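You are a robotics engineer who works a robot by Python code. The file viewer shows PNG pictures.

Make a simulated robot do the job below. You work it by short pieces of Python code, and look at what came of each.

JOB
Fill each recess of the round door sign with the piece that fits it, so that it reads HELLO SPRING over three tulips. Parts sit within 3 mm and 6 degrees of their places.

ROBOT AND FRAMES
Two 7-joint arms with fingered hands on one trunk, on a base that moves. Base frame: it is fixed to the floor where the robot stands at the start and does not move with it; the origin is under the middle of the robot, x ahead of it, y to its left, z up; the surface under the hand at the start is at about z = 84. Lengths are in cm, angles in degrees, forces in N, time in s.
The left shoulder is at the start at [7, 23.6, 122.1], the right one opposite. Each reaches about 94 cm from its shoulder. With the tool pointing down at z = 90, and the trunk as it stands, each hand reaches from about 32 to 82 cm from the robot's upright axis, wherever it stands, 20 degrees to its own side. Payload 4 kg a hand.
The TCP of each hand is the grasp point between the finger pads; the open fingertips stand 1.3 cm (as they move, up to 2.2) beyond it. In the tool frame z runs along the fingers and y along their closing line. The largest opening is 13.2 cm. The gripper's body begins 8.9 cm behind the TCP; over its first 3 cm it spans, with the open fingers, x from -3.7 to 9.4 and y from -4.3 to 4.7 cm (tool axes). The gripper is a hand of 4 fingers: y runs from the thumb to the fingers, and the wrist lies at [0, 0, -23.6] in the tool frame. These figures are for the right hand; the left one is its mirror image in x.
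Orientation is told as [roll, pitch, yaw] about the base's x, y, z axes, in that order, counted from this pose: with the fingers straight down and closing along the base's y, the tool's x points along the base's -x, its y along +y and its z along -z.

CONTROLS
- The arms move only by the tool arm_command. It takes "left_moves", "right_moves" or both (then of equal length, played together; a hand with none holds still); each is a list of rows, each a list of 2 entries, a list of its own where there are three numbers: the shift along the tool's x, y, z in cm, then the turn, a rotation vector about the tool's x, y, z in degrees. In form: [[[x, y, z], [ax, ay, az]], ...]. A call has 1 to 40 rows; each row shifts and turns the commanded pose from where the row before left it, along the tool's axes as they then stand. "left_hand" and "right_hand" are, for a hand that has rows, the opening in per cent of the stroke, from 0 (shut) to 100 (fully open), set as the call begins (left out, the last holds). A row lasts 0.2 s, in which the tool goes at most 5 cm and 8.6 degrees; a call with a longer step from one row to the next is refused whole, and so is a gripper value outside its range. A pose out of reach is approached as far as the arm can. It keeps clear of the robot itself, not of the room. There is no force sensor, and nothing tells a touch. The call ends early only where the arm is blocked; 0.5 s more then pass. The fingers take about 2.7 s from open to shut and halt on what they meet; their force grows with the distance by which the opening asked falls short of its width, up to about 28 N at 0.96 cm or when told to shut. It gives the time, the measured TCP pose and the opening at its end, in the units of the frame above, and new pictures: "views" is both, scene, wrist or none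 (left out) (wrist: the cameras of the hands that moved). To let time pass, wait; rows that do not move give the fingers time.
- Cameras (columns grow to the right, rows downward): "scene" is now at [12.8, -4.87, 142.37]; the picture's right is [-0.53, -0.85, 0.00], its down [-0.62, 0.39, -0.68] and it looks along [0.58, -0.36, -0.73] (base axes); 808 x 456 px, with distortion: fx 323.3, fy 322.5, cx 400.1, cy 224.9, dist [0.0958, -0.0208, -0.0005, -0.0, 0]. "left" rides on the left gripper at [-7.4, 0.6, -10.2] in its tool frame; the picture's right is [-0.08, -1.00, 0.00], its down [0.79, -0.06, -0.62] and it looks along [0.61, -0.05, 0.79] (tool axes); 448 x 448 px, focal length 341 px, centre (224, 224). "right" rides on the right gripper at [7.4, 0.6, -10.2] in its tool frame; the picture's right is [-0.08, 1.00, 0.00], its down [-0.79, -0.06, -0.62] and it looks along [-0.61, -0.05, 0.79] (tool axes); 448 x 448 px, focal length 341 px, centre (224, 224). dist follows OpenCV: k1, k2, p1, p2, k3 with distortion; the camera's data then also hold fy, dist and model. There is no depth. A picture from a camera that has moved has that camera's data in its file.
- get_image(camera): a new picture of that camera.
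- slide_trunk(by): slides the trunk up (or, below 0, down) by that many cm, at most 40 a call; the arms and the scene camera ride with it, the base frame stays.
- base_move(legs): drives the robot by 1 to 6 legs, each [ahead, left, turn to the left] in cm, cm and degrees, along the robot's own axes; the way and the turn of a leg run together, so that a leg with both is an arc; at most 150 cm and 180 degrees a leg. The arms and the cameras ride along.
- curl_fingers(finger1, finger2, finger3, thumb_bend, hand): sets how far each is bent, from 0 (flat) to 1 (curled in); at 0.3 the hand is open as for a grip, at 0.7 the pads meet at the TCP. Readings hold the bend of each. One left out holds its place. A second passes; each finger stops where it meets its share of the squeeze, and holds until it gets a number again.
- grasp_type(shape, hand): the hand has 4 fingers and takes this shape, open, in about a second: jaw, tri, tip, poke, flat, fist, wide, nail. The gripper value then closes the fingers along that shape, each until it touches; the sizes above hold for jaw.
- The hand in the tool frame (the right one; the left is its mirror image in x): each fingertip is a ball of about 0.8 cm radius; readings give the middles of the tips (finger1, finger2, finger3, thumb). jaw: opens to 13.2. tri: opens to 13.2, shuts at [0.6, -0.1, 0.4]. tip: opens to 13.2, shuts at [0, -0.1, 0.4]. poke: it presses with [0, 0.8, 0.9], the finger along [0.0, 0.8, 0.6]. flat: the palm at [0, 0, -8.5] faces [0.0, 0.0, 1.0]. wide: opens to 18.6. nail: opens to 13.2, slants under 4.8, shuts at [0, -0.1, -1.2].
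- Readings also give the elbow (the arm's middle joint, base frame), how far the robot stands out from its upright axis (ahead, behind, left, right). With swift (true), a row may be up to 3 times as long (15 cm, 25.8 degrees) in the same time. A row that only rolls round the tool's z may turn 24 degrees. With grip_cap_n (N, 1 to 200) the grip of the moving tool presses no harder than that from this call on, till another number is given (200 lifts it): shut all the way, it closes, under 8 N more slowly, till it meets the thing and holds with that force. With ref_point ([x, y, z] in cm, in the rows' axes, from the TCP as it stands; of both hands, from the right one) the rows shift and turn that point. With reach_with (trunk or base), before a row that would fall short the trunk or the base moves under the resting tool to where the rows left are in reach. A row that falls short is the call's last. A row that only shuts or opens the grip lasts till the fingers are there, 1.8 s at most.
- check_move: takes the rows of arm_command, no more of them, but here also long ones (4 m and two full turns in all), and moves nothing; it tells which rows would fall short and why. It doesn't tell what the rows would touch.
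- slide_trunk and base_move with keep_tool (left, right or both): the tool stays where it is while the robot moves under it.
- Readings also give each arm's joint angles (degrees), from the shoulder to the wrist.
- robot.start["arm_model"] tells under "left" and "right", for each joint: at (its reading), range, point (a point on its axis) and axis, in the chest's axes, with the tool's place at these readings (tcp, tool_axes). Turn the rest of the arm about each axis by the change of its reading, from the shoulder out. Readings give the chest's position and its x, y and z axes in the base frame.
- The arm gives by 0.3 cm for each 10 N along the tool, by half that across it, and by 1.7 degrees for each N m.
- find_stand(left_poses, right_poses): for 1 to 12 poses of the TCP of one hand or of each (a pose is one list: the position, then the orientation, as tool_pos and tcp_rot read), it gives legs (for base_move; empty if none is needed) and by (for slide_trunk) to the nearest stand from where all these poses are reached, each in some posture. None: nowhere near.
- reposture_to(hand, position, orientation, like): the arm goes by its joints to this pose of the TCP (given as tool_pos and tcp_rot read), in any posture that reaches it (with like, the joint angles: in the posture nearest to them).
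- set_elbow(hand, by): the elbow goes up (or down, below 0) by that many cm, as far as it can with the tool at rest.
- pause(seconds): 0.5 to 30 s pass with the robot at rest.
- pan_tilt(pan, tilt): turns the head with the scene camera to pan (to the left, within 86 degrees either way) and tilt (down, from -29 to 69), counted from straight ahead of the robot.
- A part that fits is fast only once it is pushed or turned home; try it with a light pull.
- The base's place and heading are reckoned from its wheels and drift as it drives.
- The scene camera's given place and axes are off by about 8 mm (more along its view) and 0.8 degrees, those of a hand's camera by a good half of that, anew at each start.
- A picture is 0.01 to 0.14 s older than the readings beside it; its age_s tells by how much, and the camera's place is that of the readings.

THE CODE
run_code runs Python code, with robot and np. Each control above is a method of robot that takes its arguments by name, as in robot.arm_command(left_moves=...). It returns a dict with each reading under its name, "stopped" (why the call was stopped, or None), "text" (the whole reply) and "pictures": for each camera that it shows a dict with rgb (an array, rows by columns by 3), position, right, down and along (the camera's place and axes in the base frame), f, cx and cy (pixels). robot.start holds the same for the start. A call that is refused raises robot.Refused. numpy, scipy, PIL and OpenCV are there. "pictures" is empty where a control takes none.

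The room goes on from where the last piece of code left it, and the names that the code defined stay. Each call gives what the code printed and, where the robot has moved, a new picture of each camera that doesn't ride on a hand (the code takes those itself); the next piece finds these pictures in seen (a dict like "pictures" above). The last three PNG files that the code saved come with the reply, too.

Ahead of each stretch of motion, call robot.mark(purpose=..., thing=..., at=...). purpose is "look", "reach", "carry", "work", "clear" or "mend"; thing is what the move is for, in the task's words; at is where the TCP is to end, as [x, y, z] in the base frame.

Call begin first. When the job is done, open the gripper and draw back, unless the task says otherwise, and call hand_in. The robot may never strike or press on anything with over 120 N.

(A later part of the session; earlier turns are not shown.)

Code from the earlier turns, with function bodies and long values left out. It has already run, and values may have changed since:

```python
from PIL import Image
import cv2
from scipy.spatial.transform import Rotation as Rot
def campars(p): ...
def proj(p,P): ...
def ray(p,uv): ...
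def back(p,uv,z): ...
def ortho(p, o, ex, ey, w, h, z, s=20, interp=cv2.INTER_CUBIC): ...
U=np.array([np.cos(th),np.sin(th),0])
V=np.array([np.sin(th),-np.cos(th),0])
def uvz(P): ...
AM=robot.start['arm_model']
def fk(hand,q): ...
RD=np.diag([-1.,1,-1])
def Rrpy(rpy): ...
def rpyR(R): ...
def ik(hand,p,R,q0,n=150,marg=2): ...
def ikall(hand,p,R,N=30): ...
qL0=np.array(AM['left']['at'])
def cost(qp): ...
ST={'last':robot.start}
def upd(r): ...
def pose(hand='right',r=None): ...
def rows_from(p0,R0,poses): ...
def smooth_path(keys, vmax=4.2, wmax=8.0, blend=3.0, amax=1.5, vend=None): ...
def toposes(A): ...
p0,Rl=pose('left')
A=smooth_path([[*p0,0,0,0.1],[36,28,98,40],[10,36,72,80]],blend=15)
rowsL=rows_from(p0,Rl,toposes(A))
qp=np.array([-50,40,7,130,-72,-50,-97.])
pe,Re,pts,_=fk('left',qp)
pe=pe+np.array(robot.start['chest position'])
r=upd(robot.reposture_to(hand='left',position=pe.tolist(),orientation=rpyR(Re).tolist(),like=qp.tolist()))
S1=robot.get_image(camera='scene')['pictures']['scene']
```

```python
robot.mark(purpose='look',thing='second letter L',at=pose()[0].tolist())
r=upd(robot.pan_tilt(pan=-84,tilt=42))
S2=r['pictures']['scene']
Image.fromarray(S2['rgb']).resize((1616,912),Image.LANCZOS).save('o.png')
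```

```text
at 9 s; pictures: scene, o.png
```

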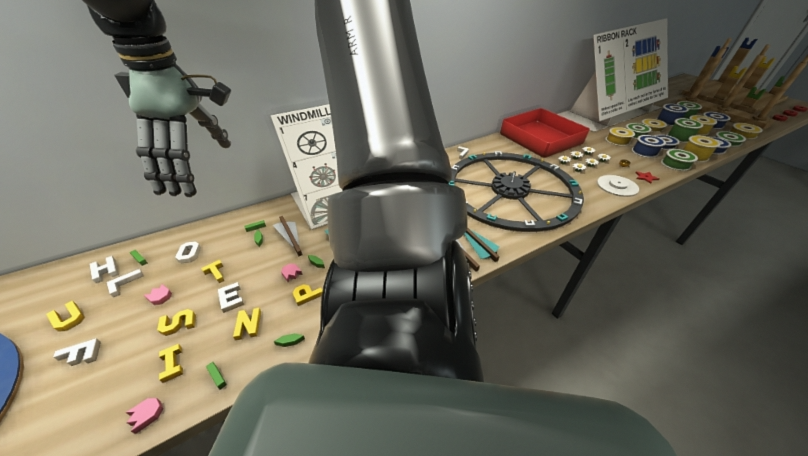

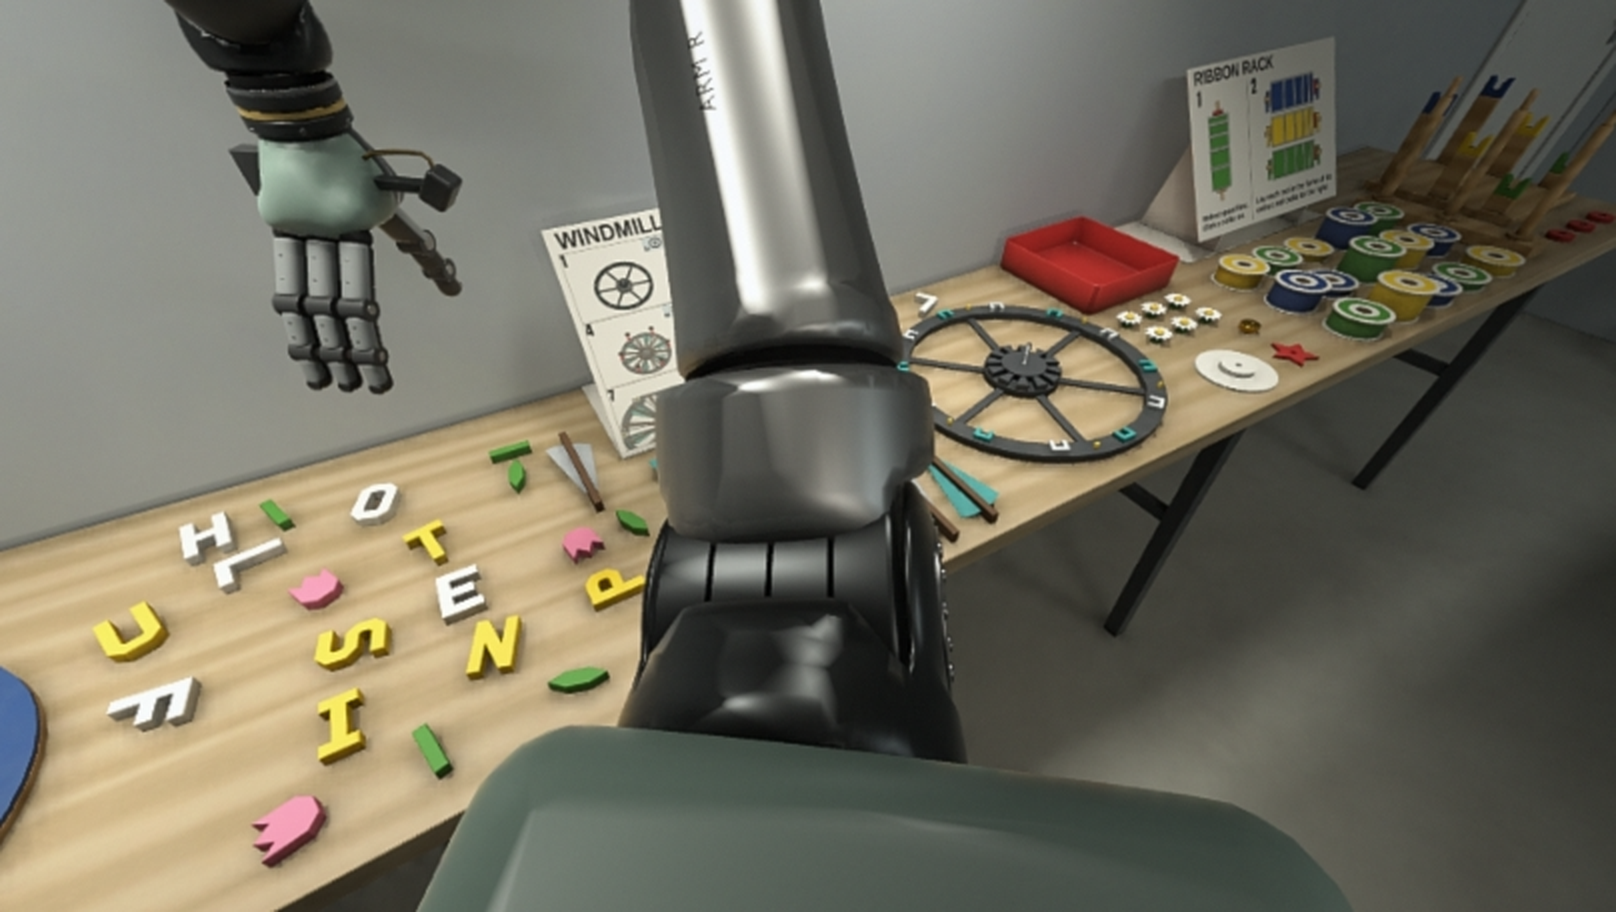

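```python
P=back(S2,[[463,151]],85); print(P,uvz(P))
print(uvz(back(S2,np.array([[1110,634],[1358,487]])/2,0)))
im=ortho(S2,U*-55+V*68,-U,V,110,60,84.5,s=13)
Image.fromarray(im).save('o.png')
Image.fromarray(S2['rgb'][130:180,435:495]).resize((900,750),Image.BICUBIC).save('o2.png')
```

```text
[[  -5.19019377 -114.49020386   85.        ]] [[-71.2  89.8  85. ]]
[[-111.7   51.9    0. ]
 [-214.1   52.6    0. ]]
at 9 s; pictures: o.png, o2.png
```

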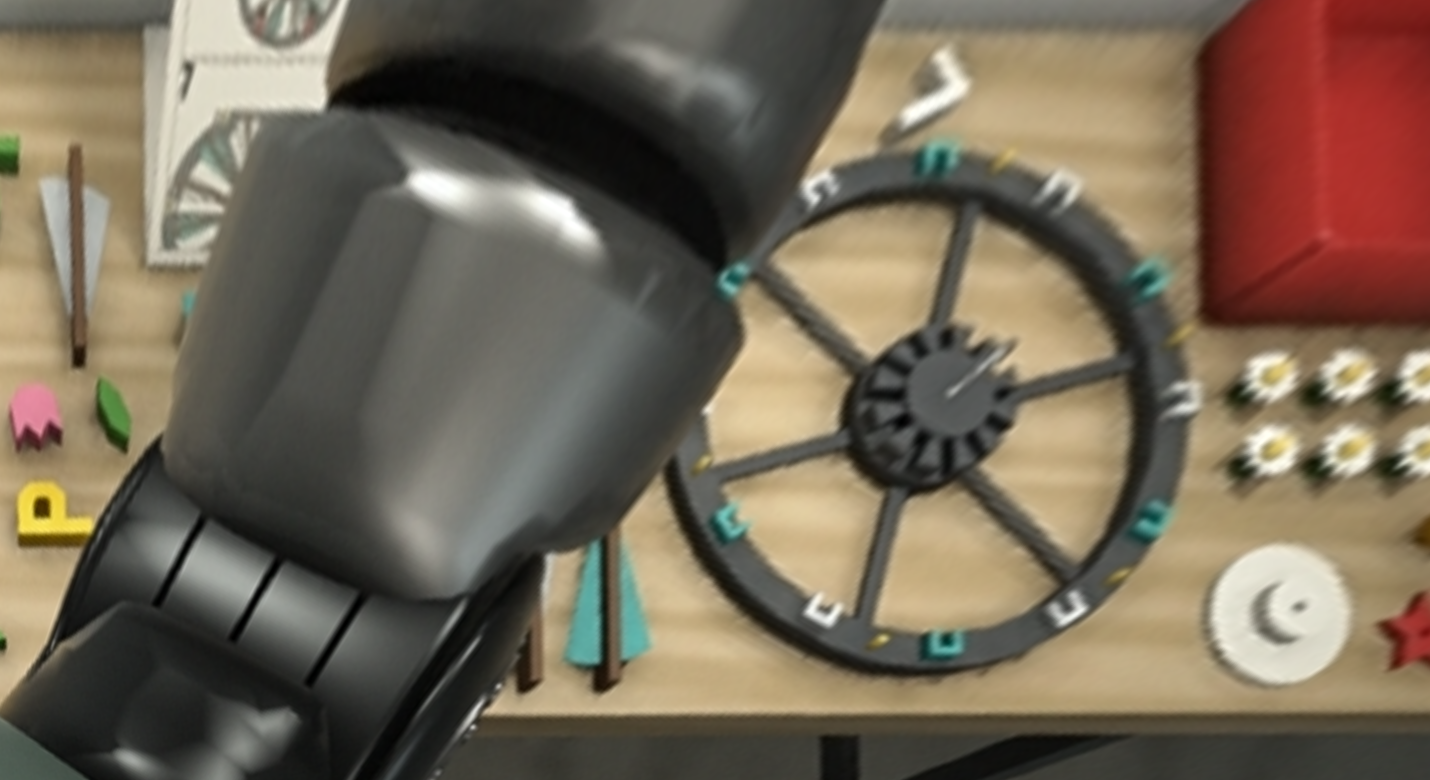

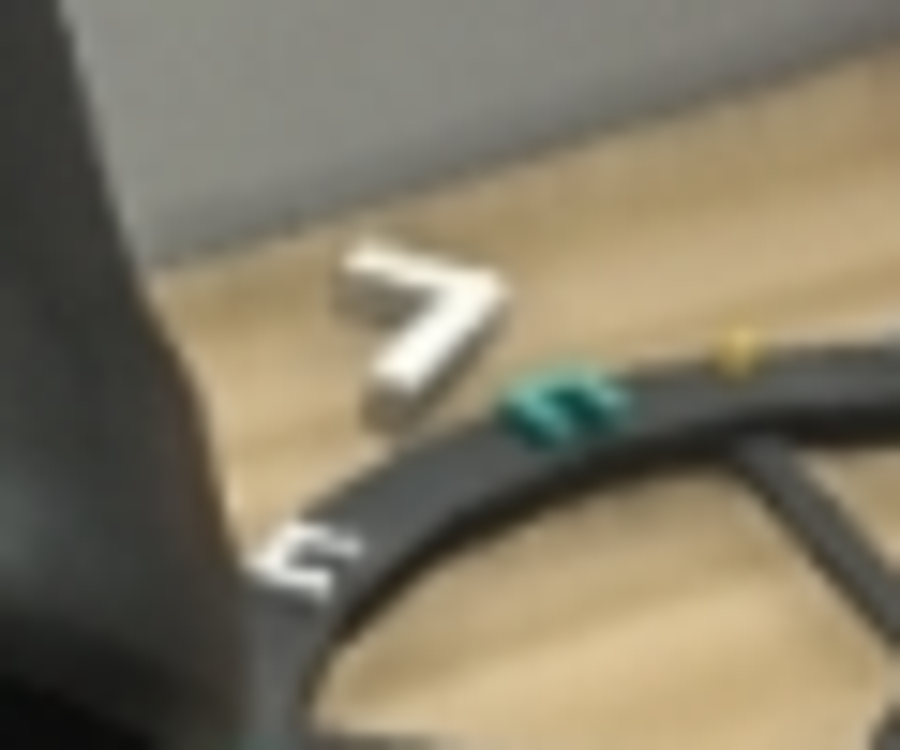

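```python
def zoom(p,x0,y0,x1,y1,k,fn,grid=10):
    im=cv2.resize(p['rgb'][y0:y1,x0:x1],None,fx=k,fy=k,interpolation=cv2.INTER_CUBIC).copy()
    if grid:
        for x in range((x0//grid+1)*grid,x1,grid):
            X=int((x-x0+.5)*k); cv2.line(im,(X,0),(X,8),(255,0,0),1); cv2.putText(im,str(x),(X-12,20),0,0.4,(255,0,0),1)
        for y in range((y0//grid+1)*grid,y1,grid):
            Y=int((y-y0+.5)*k); cv2.line(im,(0,Y),(8,Y),(255,0,0),1); cv2.putText(im,str(y),(10,Y+4),0,0.4,(255,0,0),1)
    Image.fromarray(im).save(fn)
def avgimg(cam,n=4):
    ps=[robot.get_image(camera=cam)['pictures'][cam] for i in range(n)]
    p=dict(ps[-1]); p['rgb']=np.clip(np.mean([q['rgb'].astype(float) for q in ps],0)+.5,0,255).astype(np.uint8)
    return p
R1=avgimg('right')
zoom(R1,160,160,300,300,8,'a.png'); zoom(R1,290,170,410,350,6,'b.png')
Image.fromarray(ortho(R1,U*25+V*74,-U,V,50,40,85.2,s=26)).save('o.png')
```

```text
at 9 s; pictures: a.png, b.png, o.png
```

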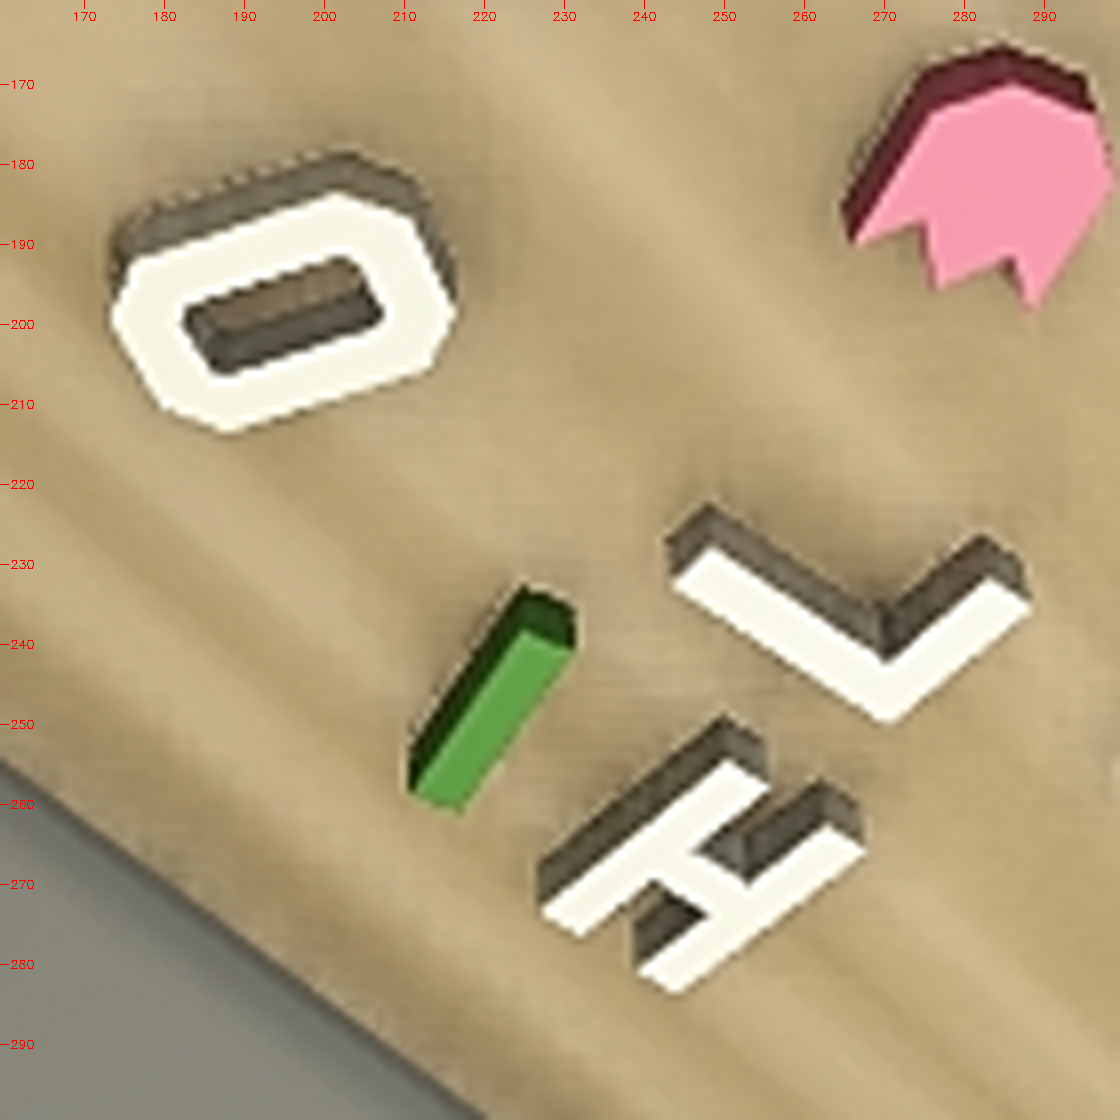

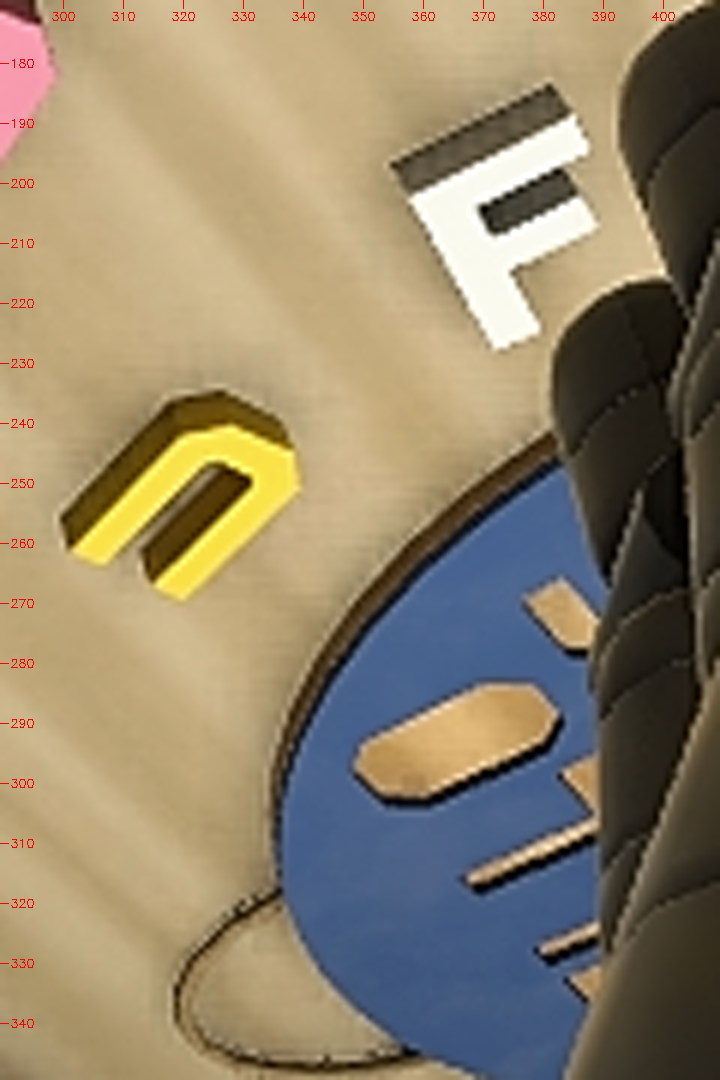

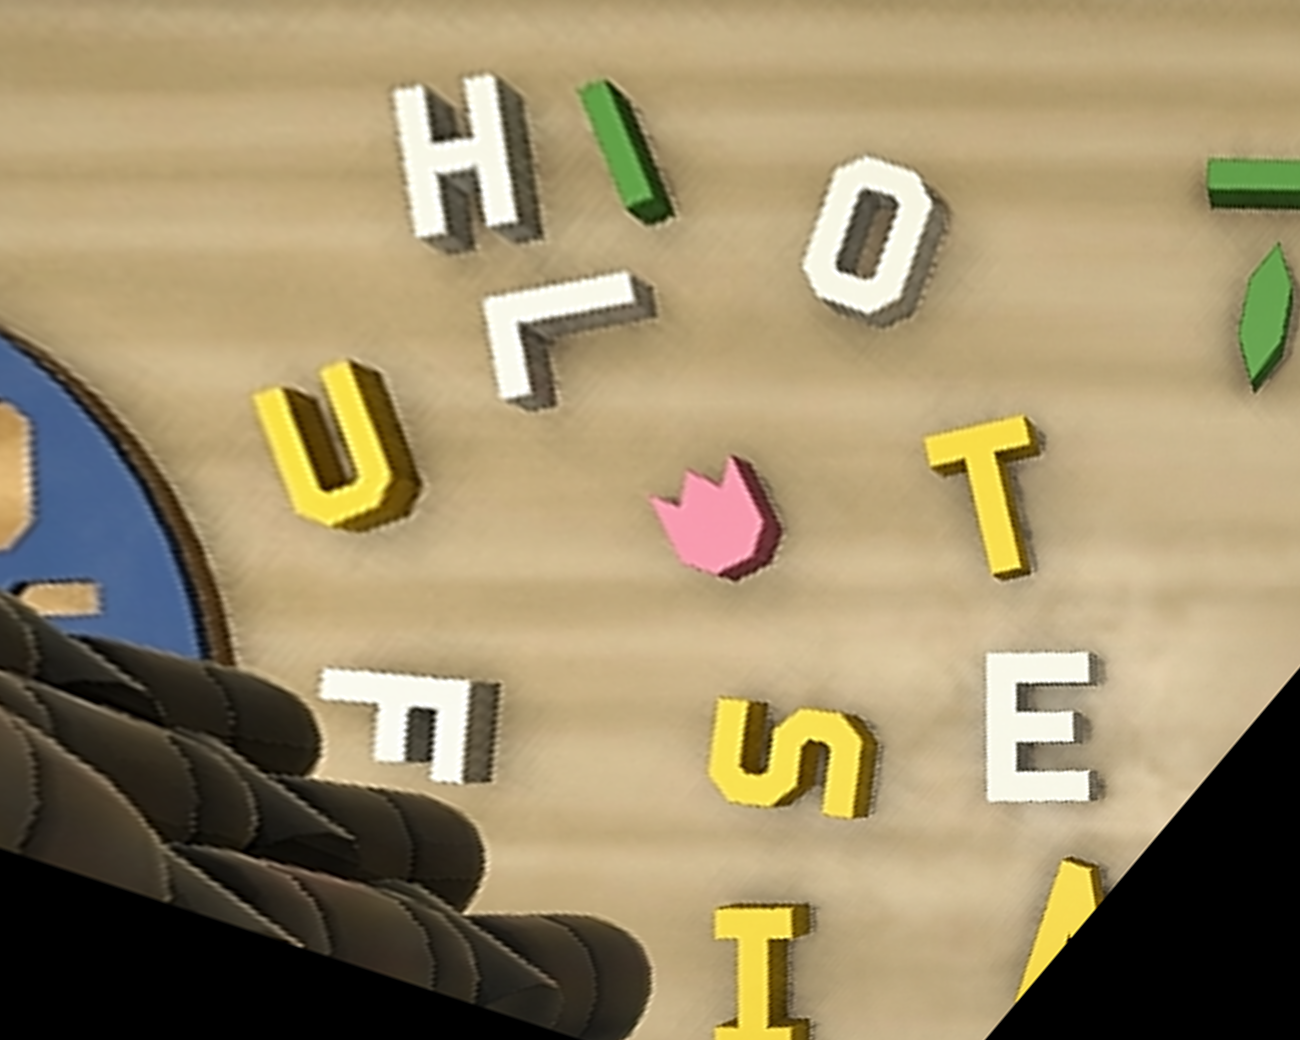

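```python
def height(p,top,bot,zb=84):
    B=back(p,[bot],zb)[0]; zs=np.linspace(0,3,301)
    uv=proj(p,B+np.outer(zs,[0,0,1])); e=np.linalg.norm(uv-np.array(top),axis=1); return zs[e.argmin()],e.min().round(2)
print(height(R1,[248.5,228],[248.3,222.5]),height(R1,[283.3,231.5],[282.3,226.2]),height(R1,[250.3,254.3],[250,248.8]),height(R1,[201.7,183.6],[202.3,178.2]),height(R1,[286,169.7],[284.8,165]),height(R1,[225,238],[225,232.5]))
print('recess',height(R1,[357,304],[356.4,301.8],84.6),'sign',height(R1,[361,262.5],[359.6,258]))
Image.fromarray(ortho(R1,U*20+V*62,-U,V,14,16,85.25,s=70)).save('o.png')
```

```text
(np.float64(1.33), np.float64(0.3)) (np.float64(1.28), np.float64(0.14)) (np.float64(1.29), np.float64(0.19)) (np.float64(1.43), np.float64(0.07)) (np.float64(1.28), np.float64(0.16)) (np.float64(1.32), np.float64(0.02))
recess (np.float64(0.48), np.float64(0.23)) sign (np.float64(1.0), np.float64(0.57))
at 9 s; pictures: o.png
```

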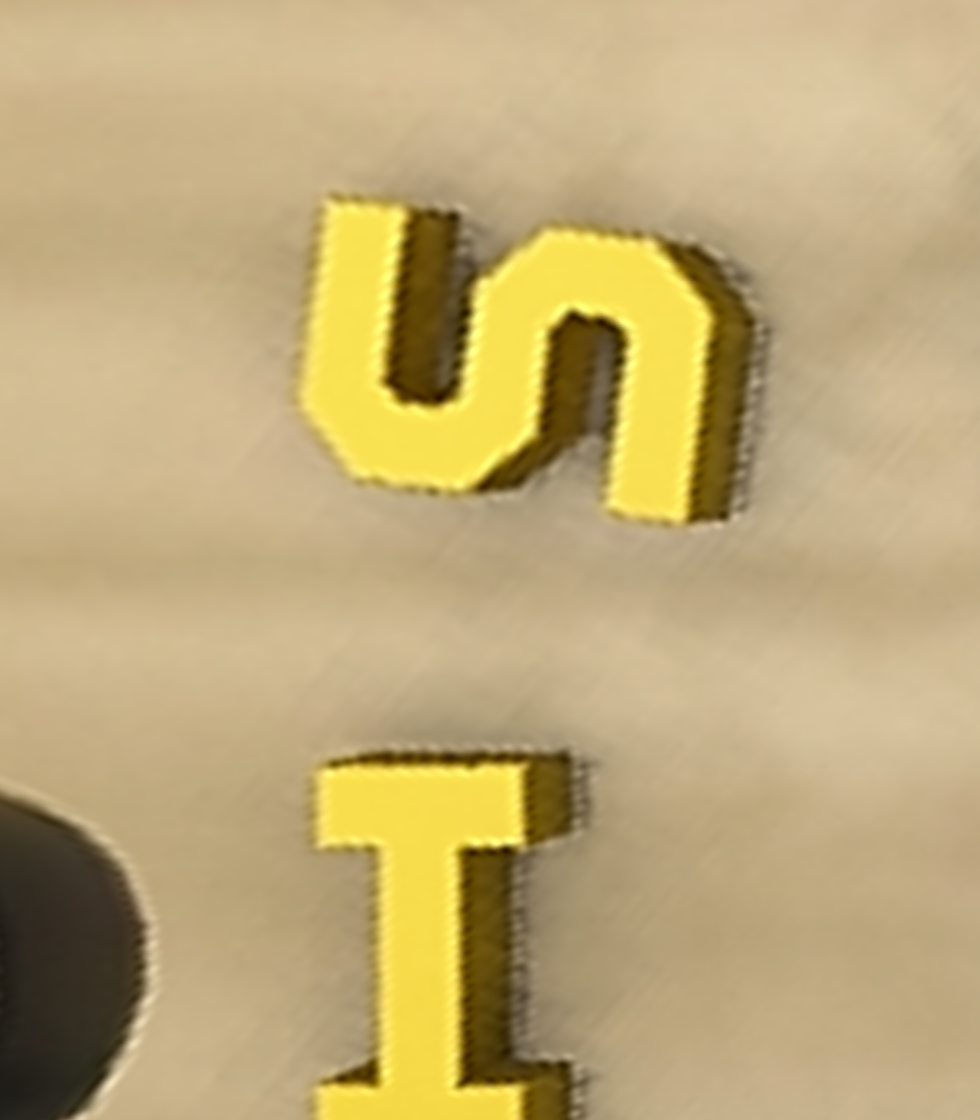

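```python
import time
rgR=np.array(AM['right']['range'])
def ikm(p,R,q0,n=60):
    q=np.array(q0,float); lo=rgR[:,0];hi=rgR[:,1]
    for it in range(n):
        pp,RR,pts,axs=fk('right',q)
        e=np.r_[p-pp,25*Rot.from_matrix(R@RR.T).as_rotvec()]
        J=np.r_[np.cross(axs,pp-pts).T,25*axs.T]
        Ji=J.T@np.linalg.inv(J@J.T+0.5*np.eye(6))
        g=np.exp(-(q-lo)/8)-np.exp(-(hi-q)/8); g[6]=0
        N=np.eye(7)-np.linalg.pinv(J)@J; gn=N@g
        step=gn/(np.linalg.norm(g)+1e-9)*(10 if it<n-10 else 0)
        dq=np.degrees(Ji@e)+step
        m=np.abs(dq).max()
        if m>10: dq*=10/m
        q=q+dq
    mg=np.minimum(q-lo,hi-q)[:6].min()
    return q,(mg if np.linalg.norm(e)<0.2 else -30),pts[3]
t0=time.time()
As=np.arange(-10,71,10);Ls=np.arange(-80,21,10)
MAP={}
for dz in (6,14):
    M=np.zeros((len(As),len(Ls)))
    for i,a in enumerate(As):
        for j,l in enumerate(Ls):
            d=np.hypot(a-7,l+23.6)
            if d>70 or d<18: M[i,j]=-30; continue
            az=np.degrees(np.arctan2(l+23.6,a-7))
            q0=[70,np.clip(10-az,0,110),-105,85,-60,-5,40+az]
            M[i,j]=ikm(np.array([a,l,86.5-122-dz]),Rrpy([0,0,0]),q0,n=30)[1]
    MAP[dz]=M; print(dz,'  l',Ls[::-1]); 
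    for i in range(len(As))[::-1]: print('%4d'%As[i],''.join('%5d'%x for x in M[i,::-1]))
print(time.time()-t0)
t,D=ray(S1,[[627,93]]); s=(-10.5-t@U)/(D[0]@U); print('card top',uvz(t+s*D[0]))
```

```text
6   l [ 20  10   0 -10 -20 -30 -40 -50 -60 -70 -80]
  70   -30  -30  -22    1   15   13   -3  -28  -30  -30  -30
  60   -40    0   20   22   22   21   20   19    5  -30  -30
  50    -7   12   24   23   22   20   18   18   17   17  -30
  40     0   14   25   23   20   18   15   13   13   15    2
  30    -1   11   20    9    4    5   11   16   19   16   15
  20    -7    3    9   -2  -30  -30    0   14   30   36   28
  10   -15   -7   -1  -30  -30  -30  -30    8   21   27   37
   0   -26  -20  -18  -30  -30  -30  -30    8   12   19   31
 -10   -38  -31  -30  -37  -30  -19   -1    3    6   12   22
14   l [ 20  10   0 -10 -20 -30 -40 -50 -60 -70 -80]
  70   -30  -30  -30  -18   -3   -4  -19  -30  -30  -30  -30
  60   -30   -5   17   23   24   24   24   24   -6  -30  -30
  50   -14   11   23   24   24   24   24   25   25    7  -30
  40    -1   14   24   24   23   23   24   25   26   27   -1
  30     0   11   22   19   15   15   22   29   31   30   31
  20    -5    5   16    9  -30  -30   11   22   38   45   40
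  10   -11   -3    3  -30  -30  -30  -30   17   33   39   48
   0   -18  -13  -10  -30  -30  -30  -30   13   21   19    9
 -10   -25  -20  -19  -21  -30  -23   -9    1    8   13   11
3.291356325149536
card top [[-10.5  90.9 110. ]]
at 9 s; pictures: none, as the robot has not moved
```

```python
from scipy.interpolate import RegularGridInterpolator as RGI
def pix2uv(x,y): return np.array([42-(x-715)/13,68-(y-390)/13])
PK={'H':(830,130),'st1':(912,128),'O':(1040,170),'st2':(1240,147),'lf1':(1238,215),'L1':(885,200),'tu1':(958,315),'S':(995,432),'E':(1122,415),'tu2':(1290,410),'lf2':(1368,410),'I':(980,543),'N':(1148,527),'P':(1305,510),'tu3':(932,638),'st3':(1063,630),'lf3':(1227,630),'R':(122,345),'lf4':(127,485),'G':(152,600),
    'rH':(330,292),'rO':(592,288),'rS':(295,385),'rG':(627,380),'rl1':(302,535),'rs2':(462,557),'rl4':(622,528)}
TP=np.array([pix2uv(*v) for v in PK.values()])
As2=np.arange(-15,71,5);Ls2=np.arange(-85,21,5);dz=12
M=np.zeros((len(As2),len(Ls2)))
for i,a in enumerate(As2):
    for j,l in enumerate(Ls2):
        d=np.hypot(a-7,l+23.6)
        if d>70 or d<18: M[i,j]=-30; continue
        az=np.degrees(np.arctan2(l+23.6,a-7))
        q0=[70,np.clip(10-az,0,110),-105,85,-60,-5,40+az]
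        M[i,j]=ikm(np.array([a,l,86.5-122-dz]),Rrpy([0,0,0]),q0,n=30)[1]
f=RGI((As2,Ls2),M,bounds_error=False,fill_value=-30)
out=[]
for rot in range(20,60,5):
  for u0 in range(36,56,2):
    for v0 in range(12,26,2):
        c,s=np.cos(np.radians(rot)),np.sin(np.radians(rot))
        if u0+s*-10.2+c*47.3+8.3>90.5: continue
        du=TP[:,0]-u0;dv=TP[:,1]-v0
        a=du*s+dv*c; l=du*c-dv*s
        m=f(np.c_[a,l]); out.append((m.min(),rot,u0,v0,list(PK)[m.argmin()],np.hypot(a-7,l+23.6).max()))
out.sort(key=lambda x:-x[0])
for o in out[:15]: print(o)
```

```text
(np.float64(-14.861011437658915), 40, 50, 14, 'tu3', np.float64(63.12418253606788))
(np.float64(-16.610207732654235), 40, 48, 14, 'R', np.float64(64.75677958073243))
(np.float64(-17.576966160302266), 40, 52, 16, 'tu3', np.float64(62.21486888226913))
(np.float64(-17.999993416496174), 35, 48, 16, 'R', np.float64(65.78263678929223))
(np.float64(-24.265628251972924), 45, 52, 18, 'tu3', np.float64(60.89105834304944))
(np.float64(-24.281237499065746), 45, 48, 14, 'tu3', np.float64(62.61414659581162))
(np.float64(-24.315879588957642), 45, 50, 16, 'tu3', np.float64(61.2319669422841))
(np.float64(-24.589659954401537), 40, 46, 16, 'tu3', np.float64(65.31845698884732))
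(np.float64(-25.706802852113388), 35, 48, 18, 'tu3', np.float64(64.7038717692954))
(np.float64(-26.42506099910635), 35, 46, 16, 'R', np.float64(67.46172732873458))
(np.float64(-26.85287200406237), 40, 48, 16, 'tu3', np.float64(63.63743192951104))
(np.float64(-27.50466253690829), 40, 52, 18, 'tu3', np.float64(60.61393465227654))
(np.float64(-27.95672880760684), 35, 48, 14, 'R', np.float64(66.90380844142184))
(np.float64(-29.396873515228336), 40, 50, 16, 'tu3', np.float64(61.97535527741977))
(np.float64(-29.589354358074157), 50, 46, 14, 'tu3', np.float64(62.13823773280946))
at 9 s; pictures: none, as the robot has not moved
```

```python
def best(names,rots,us,vs,lim=90.5):
    T=np.array([pix2uv(*PK[n]) for n in names]); out=[]
    for rot in rots:
      for u0 in us:
        for v0 in vs:
            c,s=np.cos(np.radians(rot)),np.sin(np.radians(rot))
            if u0+s*-10.2+c*47.3+8.3>lim: continue
            du=T[:,0]-u0;dv=T[:,1]-v0
            a=du*s+dv*c; l=du*c-dv*s
            m=f(np.c_[a,l]); out.append((round(m.min(),1),rot,u0,v0,names[m.argmin()],round(np.hypot(a-7,l+23.6).max(),1)))
    out.sort(key=lambda x:-x[0]); return out
nA=[n for n in PK if n not in('R','lf4','G')]
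for o in best(nA,range(10,60,5),range(30,56,2),range(0,26,2))[:12]: print(o)
nB=[n for n in PK if n in('R','lf4','G') or n[0]=='r']
for o in best(nB,range(20,60,5),range(40,64,2),range(8,30,2))[:12]: print(o)
for o in best(list(PK),range(20,60,5),range(40,64,1),range(4,20,1))[:5]: print(o)
```

```text
(np.float64(7.9), 40, 48, 10, 'tu3', np.float64(65.0))
(np.float64(7.3), 45, 42, 8, 'tu3', np.float64(63.8))
(np.float64(7.0), 40, 46, 10, 'tu3', np.float64(64.1))
(np.float64(5.9), 50, 40, 8, 'tu3', np.float64(63.0))
(np.float64(4.9), 35, 48, 12, 'tu3', np.float64(63.5))
(np.float64(3.0), 35, 46, 10, 'tu3', np.float64(64.4))
(np.float64(2.6), 50, 38, 8, 'tu3', np.float64(62.5))
(np.float64(2.1), 40, 44, 10, 'tu3', np.float64(63.1))
(np.float64(2.0), 40, 46, 12, 'tu3', np.float64(62.3))
(np.float64(1.6), 45, 44, 10, 'tu3', np.float64(63.0))
(np.float64(0.7), 45, 42, 10, 'tu3', np.float64(62.1))
(np.float64(0.7), 55, 36, 8, 'tu3', np.float64(62.0))
(np.float64(17.7), 50, 56, 8, 'rl4', np.float64(58.2))
(np.float64(17.2), 50, 58, 8, 'rl4', np.float64(56.8))
(np.float64(16.9), 55, 52, 8, 'rl4', np.float64(59.1))
(np.float64(16.5), 50, 54, 8, 'R', np.float64(59.6))
(np.float64(16.3), 55, 54, 8, 'rl4', np.float64(57.7))
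(np.float64(16.0), 55, 56, 8, 'rl4', np.float64(56.2))
(np.float64(15.8), 50, 52, 10, 'R', np.float64(59.8))
(np.float64(15.8), 55, 58, 8, 'rl4', np.float64(54.9))
(np.float64(15.8), 55, 60, 8, 'rs2', np.float64(53.5))
(np.float64(15.2), 50, 54, 10, 'rl4', np.float64(58.3))
(np.float64(14.8), 55, 50, 10, 'rl4', np.float64(59.3))
(np.float64(14.7), 55, 62, 8, 'rs2', np.float64(52.2))
(np.float64(-7.9), 40, 50, 13, 'R', np.float64(63.7))
(np.float64(-12.5), 40, 51, 14, 'tu3', np.float64(63.3))
(np.float64(-12.6), 40, 52, 15, 'tu3', np.float64(63.0))
(np.float64(-14.2), 40, 49, 13, 'R', np.float64(64.5))
(np.float64(-14.4), 35, 49, 16, 'tu3', np.float64(64.9))
at 9 s; pictures: none, as the robot has not moved
```

```python
robot.mark(purpose='reach',thing='second letter L, behind the windmill wheel',at=[17,-91,127])
r=upd(robot.slide_trunk(by=12))
r=upd(robot.base_move(legs=[[-27.2,-37.5,0]]))
print(r['text'])
S3=avgimg('scene'); R3=avgimg('right'); r3=r
Image.fromarray(R3['rgb']).resize((896,896),Image.LANCZOS).save('a.png')
Image.fromarray(ortho(S3,U*-70+V*75,-U,V,60,50,85.2,s=18)).save('o.png')
```

```text
time_s: 13.8
left_tool_pos: [-15.11, -8.31, 77.81]
left_tcp_rot: [2.5, 7.5, 78.1]
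left_width: 13.16
left_shape: jaw
left_bend: [0.3, 0.3, 0.3, 0.3]
left_fingertips: [[-2.35, 7.41, 0.5], [0.0, 7.4, 0.43], [2.22, 7.43, 0.51], [-0.03, -7.6, 0.35]]
left_joint angles: [-50.1, 42.4, 5.8, 130.3, -70.3, -48.9, -96.1]
left_elbow: [-37.61, 9.48, 115.15]
right_tool_pos: [17.16, -90.88, 126.99]
right_tcp_rot: [-0.1, 0.2, 0.0]
right_width: 13.22
right_shape: jaw
right_bend: [0.3, 0.3, 0.3, 0.3]
right_fingertips: [[2.37, 7.43, 0.54], [0.06, 7.44, 0.5], [-2.27, 7.5, 0.55], [0.02, -7.46, 0.36]]
right_joint angles: [-12.0, 132.9, 9.1, 88.9, -83.8, 42.0, 9.5]
right_elbow: [-12.25, -86.37, 156.86]
trunk travel left (down, up): [-81.8, 12.2]
robot x, y, heading: [-27.01, -37.78, -0.0]
stands out: [48.9, 28.8, 55.5, 62.1]
chest position: [-26.97, -37.52, 133.75]
chest axes: [[1.0, 0.0007, -0.0021], [-0.0007, 1.0, -0.0009], [0.0021, 0.0009, 1.0]]
head pan, tilt: [-83.9, 42.1]
at 14 s; pictures: scene, a.png, o.png
```

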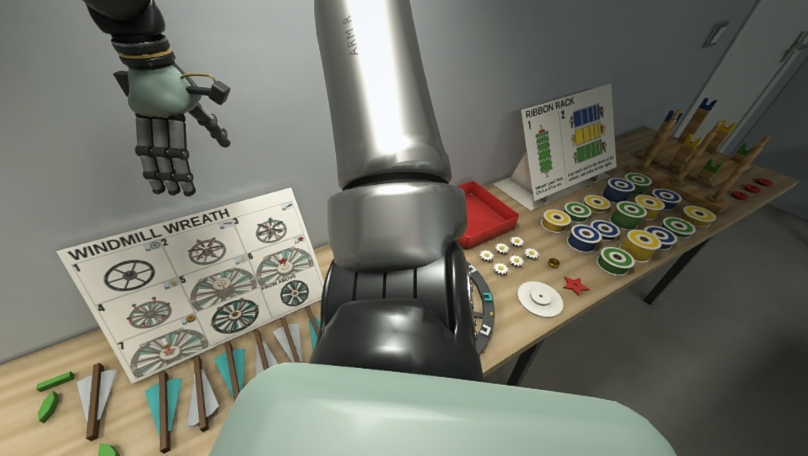

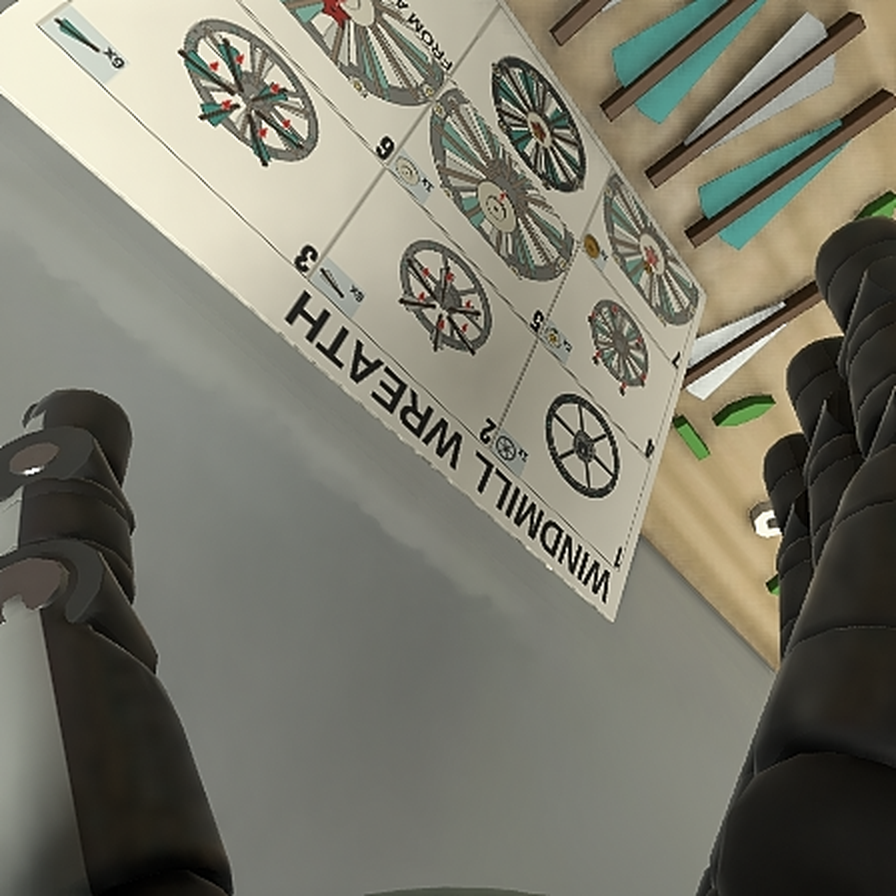

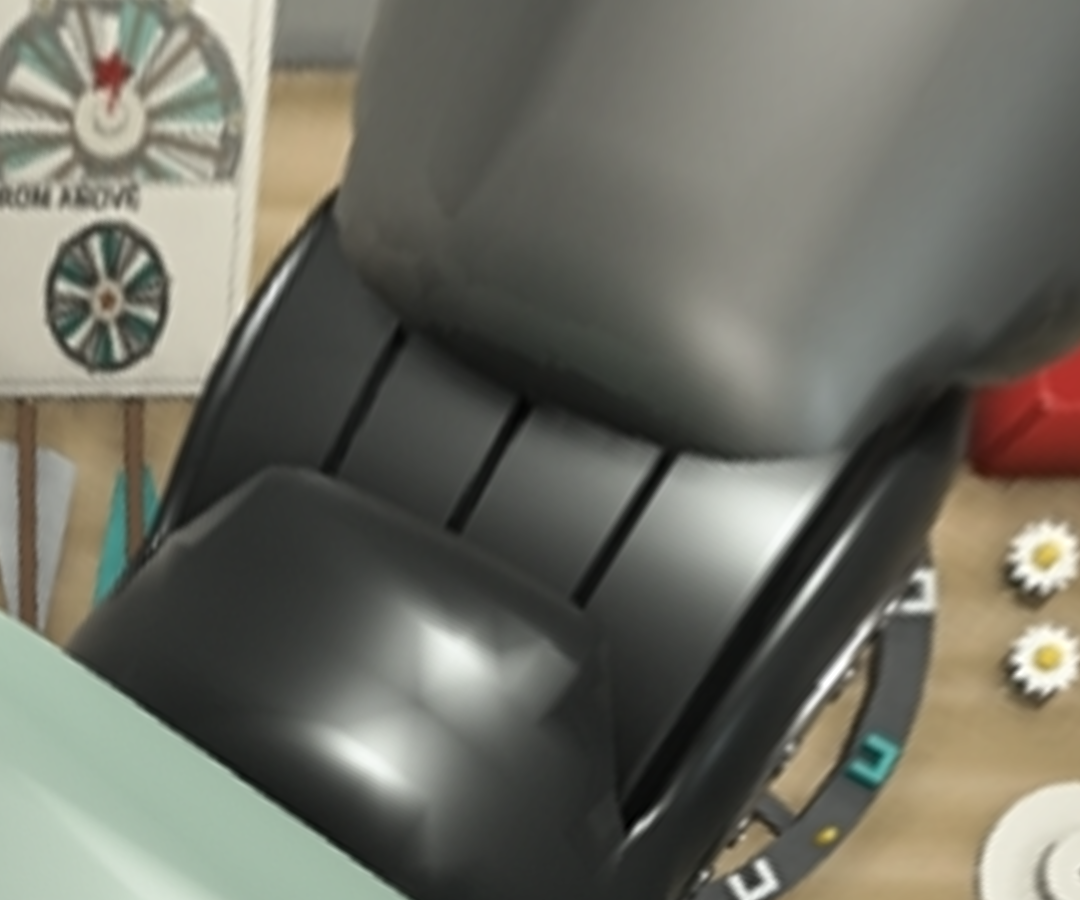

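```python
PHI0=54.2
def W(X,Y,z): return -U*X+V*Y+np.array([0,0,z])
def T_(P): P=np.asarray(P); return np.stack([-P@U,P@V,P[...,2]],-1)
def Rphi(phi,tilt=0,side=0): return Rrpy([0,0,phi-PHI0])@Rot.from_euler('y',tilt,degrees=True).as_matrix()@Rot.from_euler('x',side,degrees=True).as_matrix()
def angs(R,ref=None):
    a=Rot.from_matrix(R@RD).as_euler('ZYX',degrees=True)  # yaw,pitch,roll
    phi=a[0]+PHI0
    if ref is not None: phi=ref+(phi-ref+180)%360-180
    return np.array([phi,a[1],-a[2]])
print(angs(Rphi(30,10,5)))
ST['phi']=54.2
def cur():
    p,R=pose(); a=angs(R,ST['phi']); return np.r_[T_(p),a]
def keyposes(A): return [(W(*a[:3]),Rphi(*a[3:6])) for a in A]
def plan(keys,start=None,**kw):
    c=cur() if start is None else start
    A=smooth_path([c]+[list(k) for k in keys],**kw)
    return rows_from(W(*c[:3]),Rphi(*c[3:6]),keyposes(A)),A
print(cur())
rows,A=plan([[70,80,112,80,5],[71.2,86,98,120,15],[71.2,89.5,86,120,15]])
print(len(rows)); print(robot.check_move(right_moves=rows)['text'])
```

```text
[30. 10.  5.]
[3.92430984e+01 8.37473536e+01 1.26990000e+02 5.42000000e+01
 2.00000000e-01 1.00000000e-01]
19
every row is in reach
right fingertips at the last pose, as now bent (base frame): [[-13.3, -113.5, 86.0], [-12.4, -111.4, 85.5], [-11.5, -109.4, 84.9], [1.2, -117.5, 85.6]]
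at 14 s; pictures: scene
```

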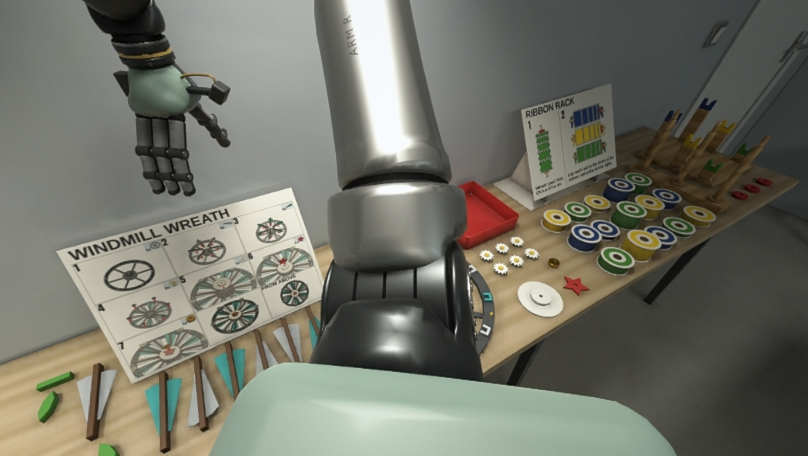

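```python
VIEWS=[]
def snap(tag,n=3):
    p=avgimg('right',n); r=ST['last']
    p['tp'],p['tR']=pose(); p['tag']=tag; p['tips']=np.array(r['right_fingertips']); p['width']=r['right_width']; p['q']=r['right_joint angles']; p['base']=r['robot x, y, heading']
    VIEWS.append(p); return p
def brief(r=None):
    r=r or ST['last']
    print('t',r['time_s'],'stop',r['stopped'],'T',np.round(cur(),2).tolist(),'w',r['right_width'],'q',r['right_joint angles'],'elbowT',np.round(T_(np.array(r['right_elbow']))).tolist(),'tips',r['right_fingertips'][1],r['right_fingertips'][3])
def go(keys,hand=None,cap=None,start=None,**kw):
    rows,A=plan(keys,start=start,**kw)
    a=dict(right_moves=rows)
    if hand is not None: a['right_hand']=float(hand)
    if cap is not None: a['grip_cap_n']=cap
    r=upd(robot.arm_command(**a)); ST['phi']=A[-1][3]; ST['cmd']=A[-1].copy()
    brief(r); print('  err',np.round(cur()-A[-1],2).tolist(),len(rows),'rows')
    return r
def show(p,fn='a.png',k=2): Image.fromarray(p['rgb']).resize((p['rgb'].shape[1]*k,p['rgb'].shape[0]*k),Image.LANCZOS).save(fn)
def orthoT(p,X,Y,w,h,z,s): return ortho(p,W(X,Y,0),-U,V,w,h,z,s)
robot.mark(purpose='reach',thing='second letter L',at=W(71.2,89.5,86).tolist())
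r=upd(robot.grasp_type(shape='tip',hand='right')); print(r['right_fingertips'],r['right_width'])
pa=snap('L2_0')
r=go([[69,82,110,60,0]],hand=50)
pb=snap('L2_a'); show(pb); print(r['right_fingertips'])
Image.fromarray(orthoT(pb,70,85,40,30,85.2,25)).save('o.png')
```

```text
[[2.33, 10.14, -1.13], [0.06, 7.44, 0.5], [-2.3, 10.06, -1.17], [-0.03, -7.53, 0.48]] 13.23
t 17.9 stop None T [69.27, 82.08, 109.98, 60.2, 0.0, 0.1] w 6.67 q [29.2, 130.9, -62.6, 102.9, -56.7, 28.3, -15.5] elbowT [76.0, 56.0, 153.0] tips [-0.03, 4.18, 0.61] [-0.06, -4.28, 0.43]
  err [0.27, 0.08, -0.02, 0.2, 0.0, 0.1] 11 rows
[[2.36, 10.03, -1.1], [-0.03, 4.18, 0.61], [-2.29, 10.07, -0.94], [-0.06, -4.28, 0.43]]
at 18 s; pictures: scene, a.png, o.png
```

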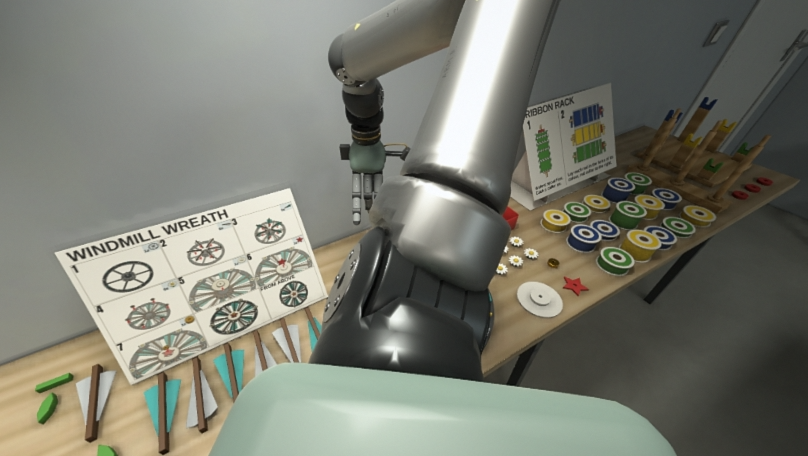

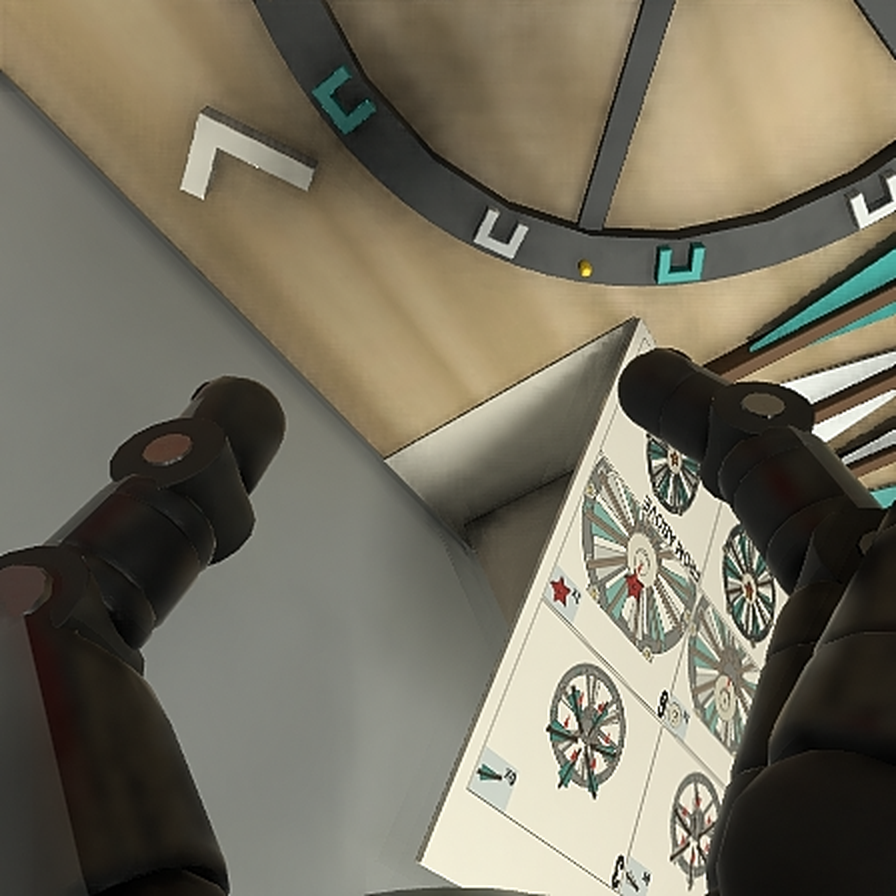

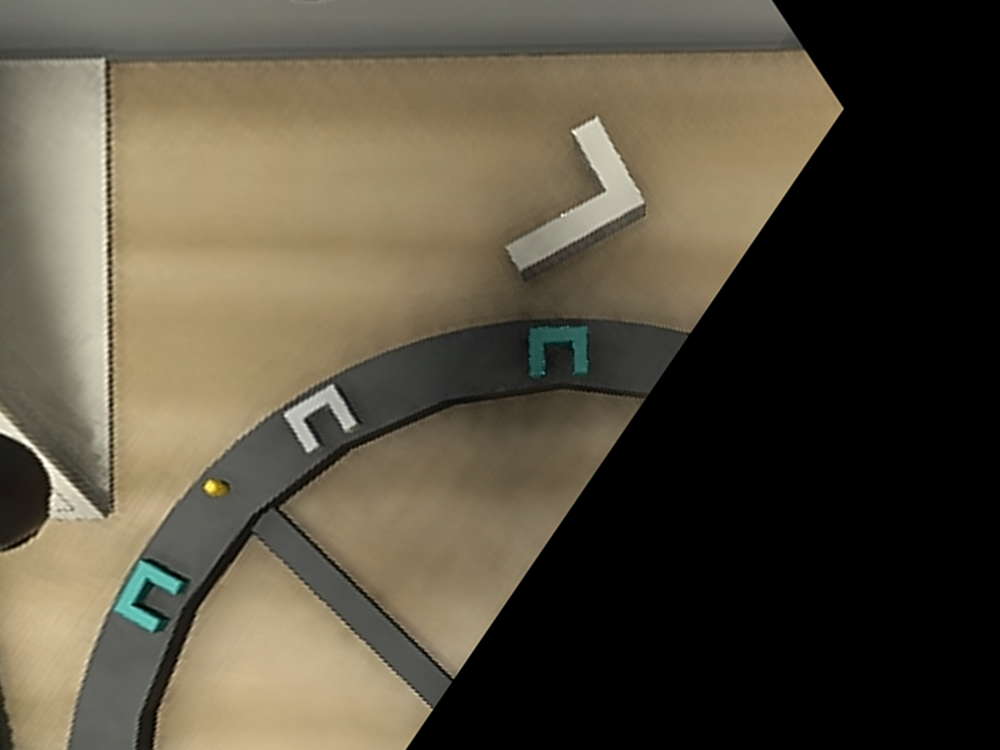

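```python
r=go([[73.2,89.0,96,118,0]],hand=22,start=ST['cmd'])
pc=snap('L2_b'); show(pc); print(r['right_fingertips'])
Image.fromarray(orthoT(pc,70,85,40,30,85.2,25)).save('o.png')
```

```text
t 20.4 stop None T [73.25, 89.06, 95.93, 118.0, -0.1, -0.3] w 2.96 q [9.8, 112.1, -66.2, 79.9, -37.4, 30.1, -74.4] elbowT [72.0, 64.0, 144.0] tips [0.0, 2.22, 0.53] [0.02, -2.47, 0.35]
  err [0.05, 0.06, -0.07, 0.0, -0.1, -0.3] 10 rows
[[2.3, 10.26, -1.19], [0.0, 2.22, 0.53], [-2.31, 9.77, -0.76], [0.02, -2.47, 0.35]]
at 20 s; pictures: scene, a.png, o.png
```

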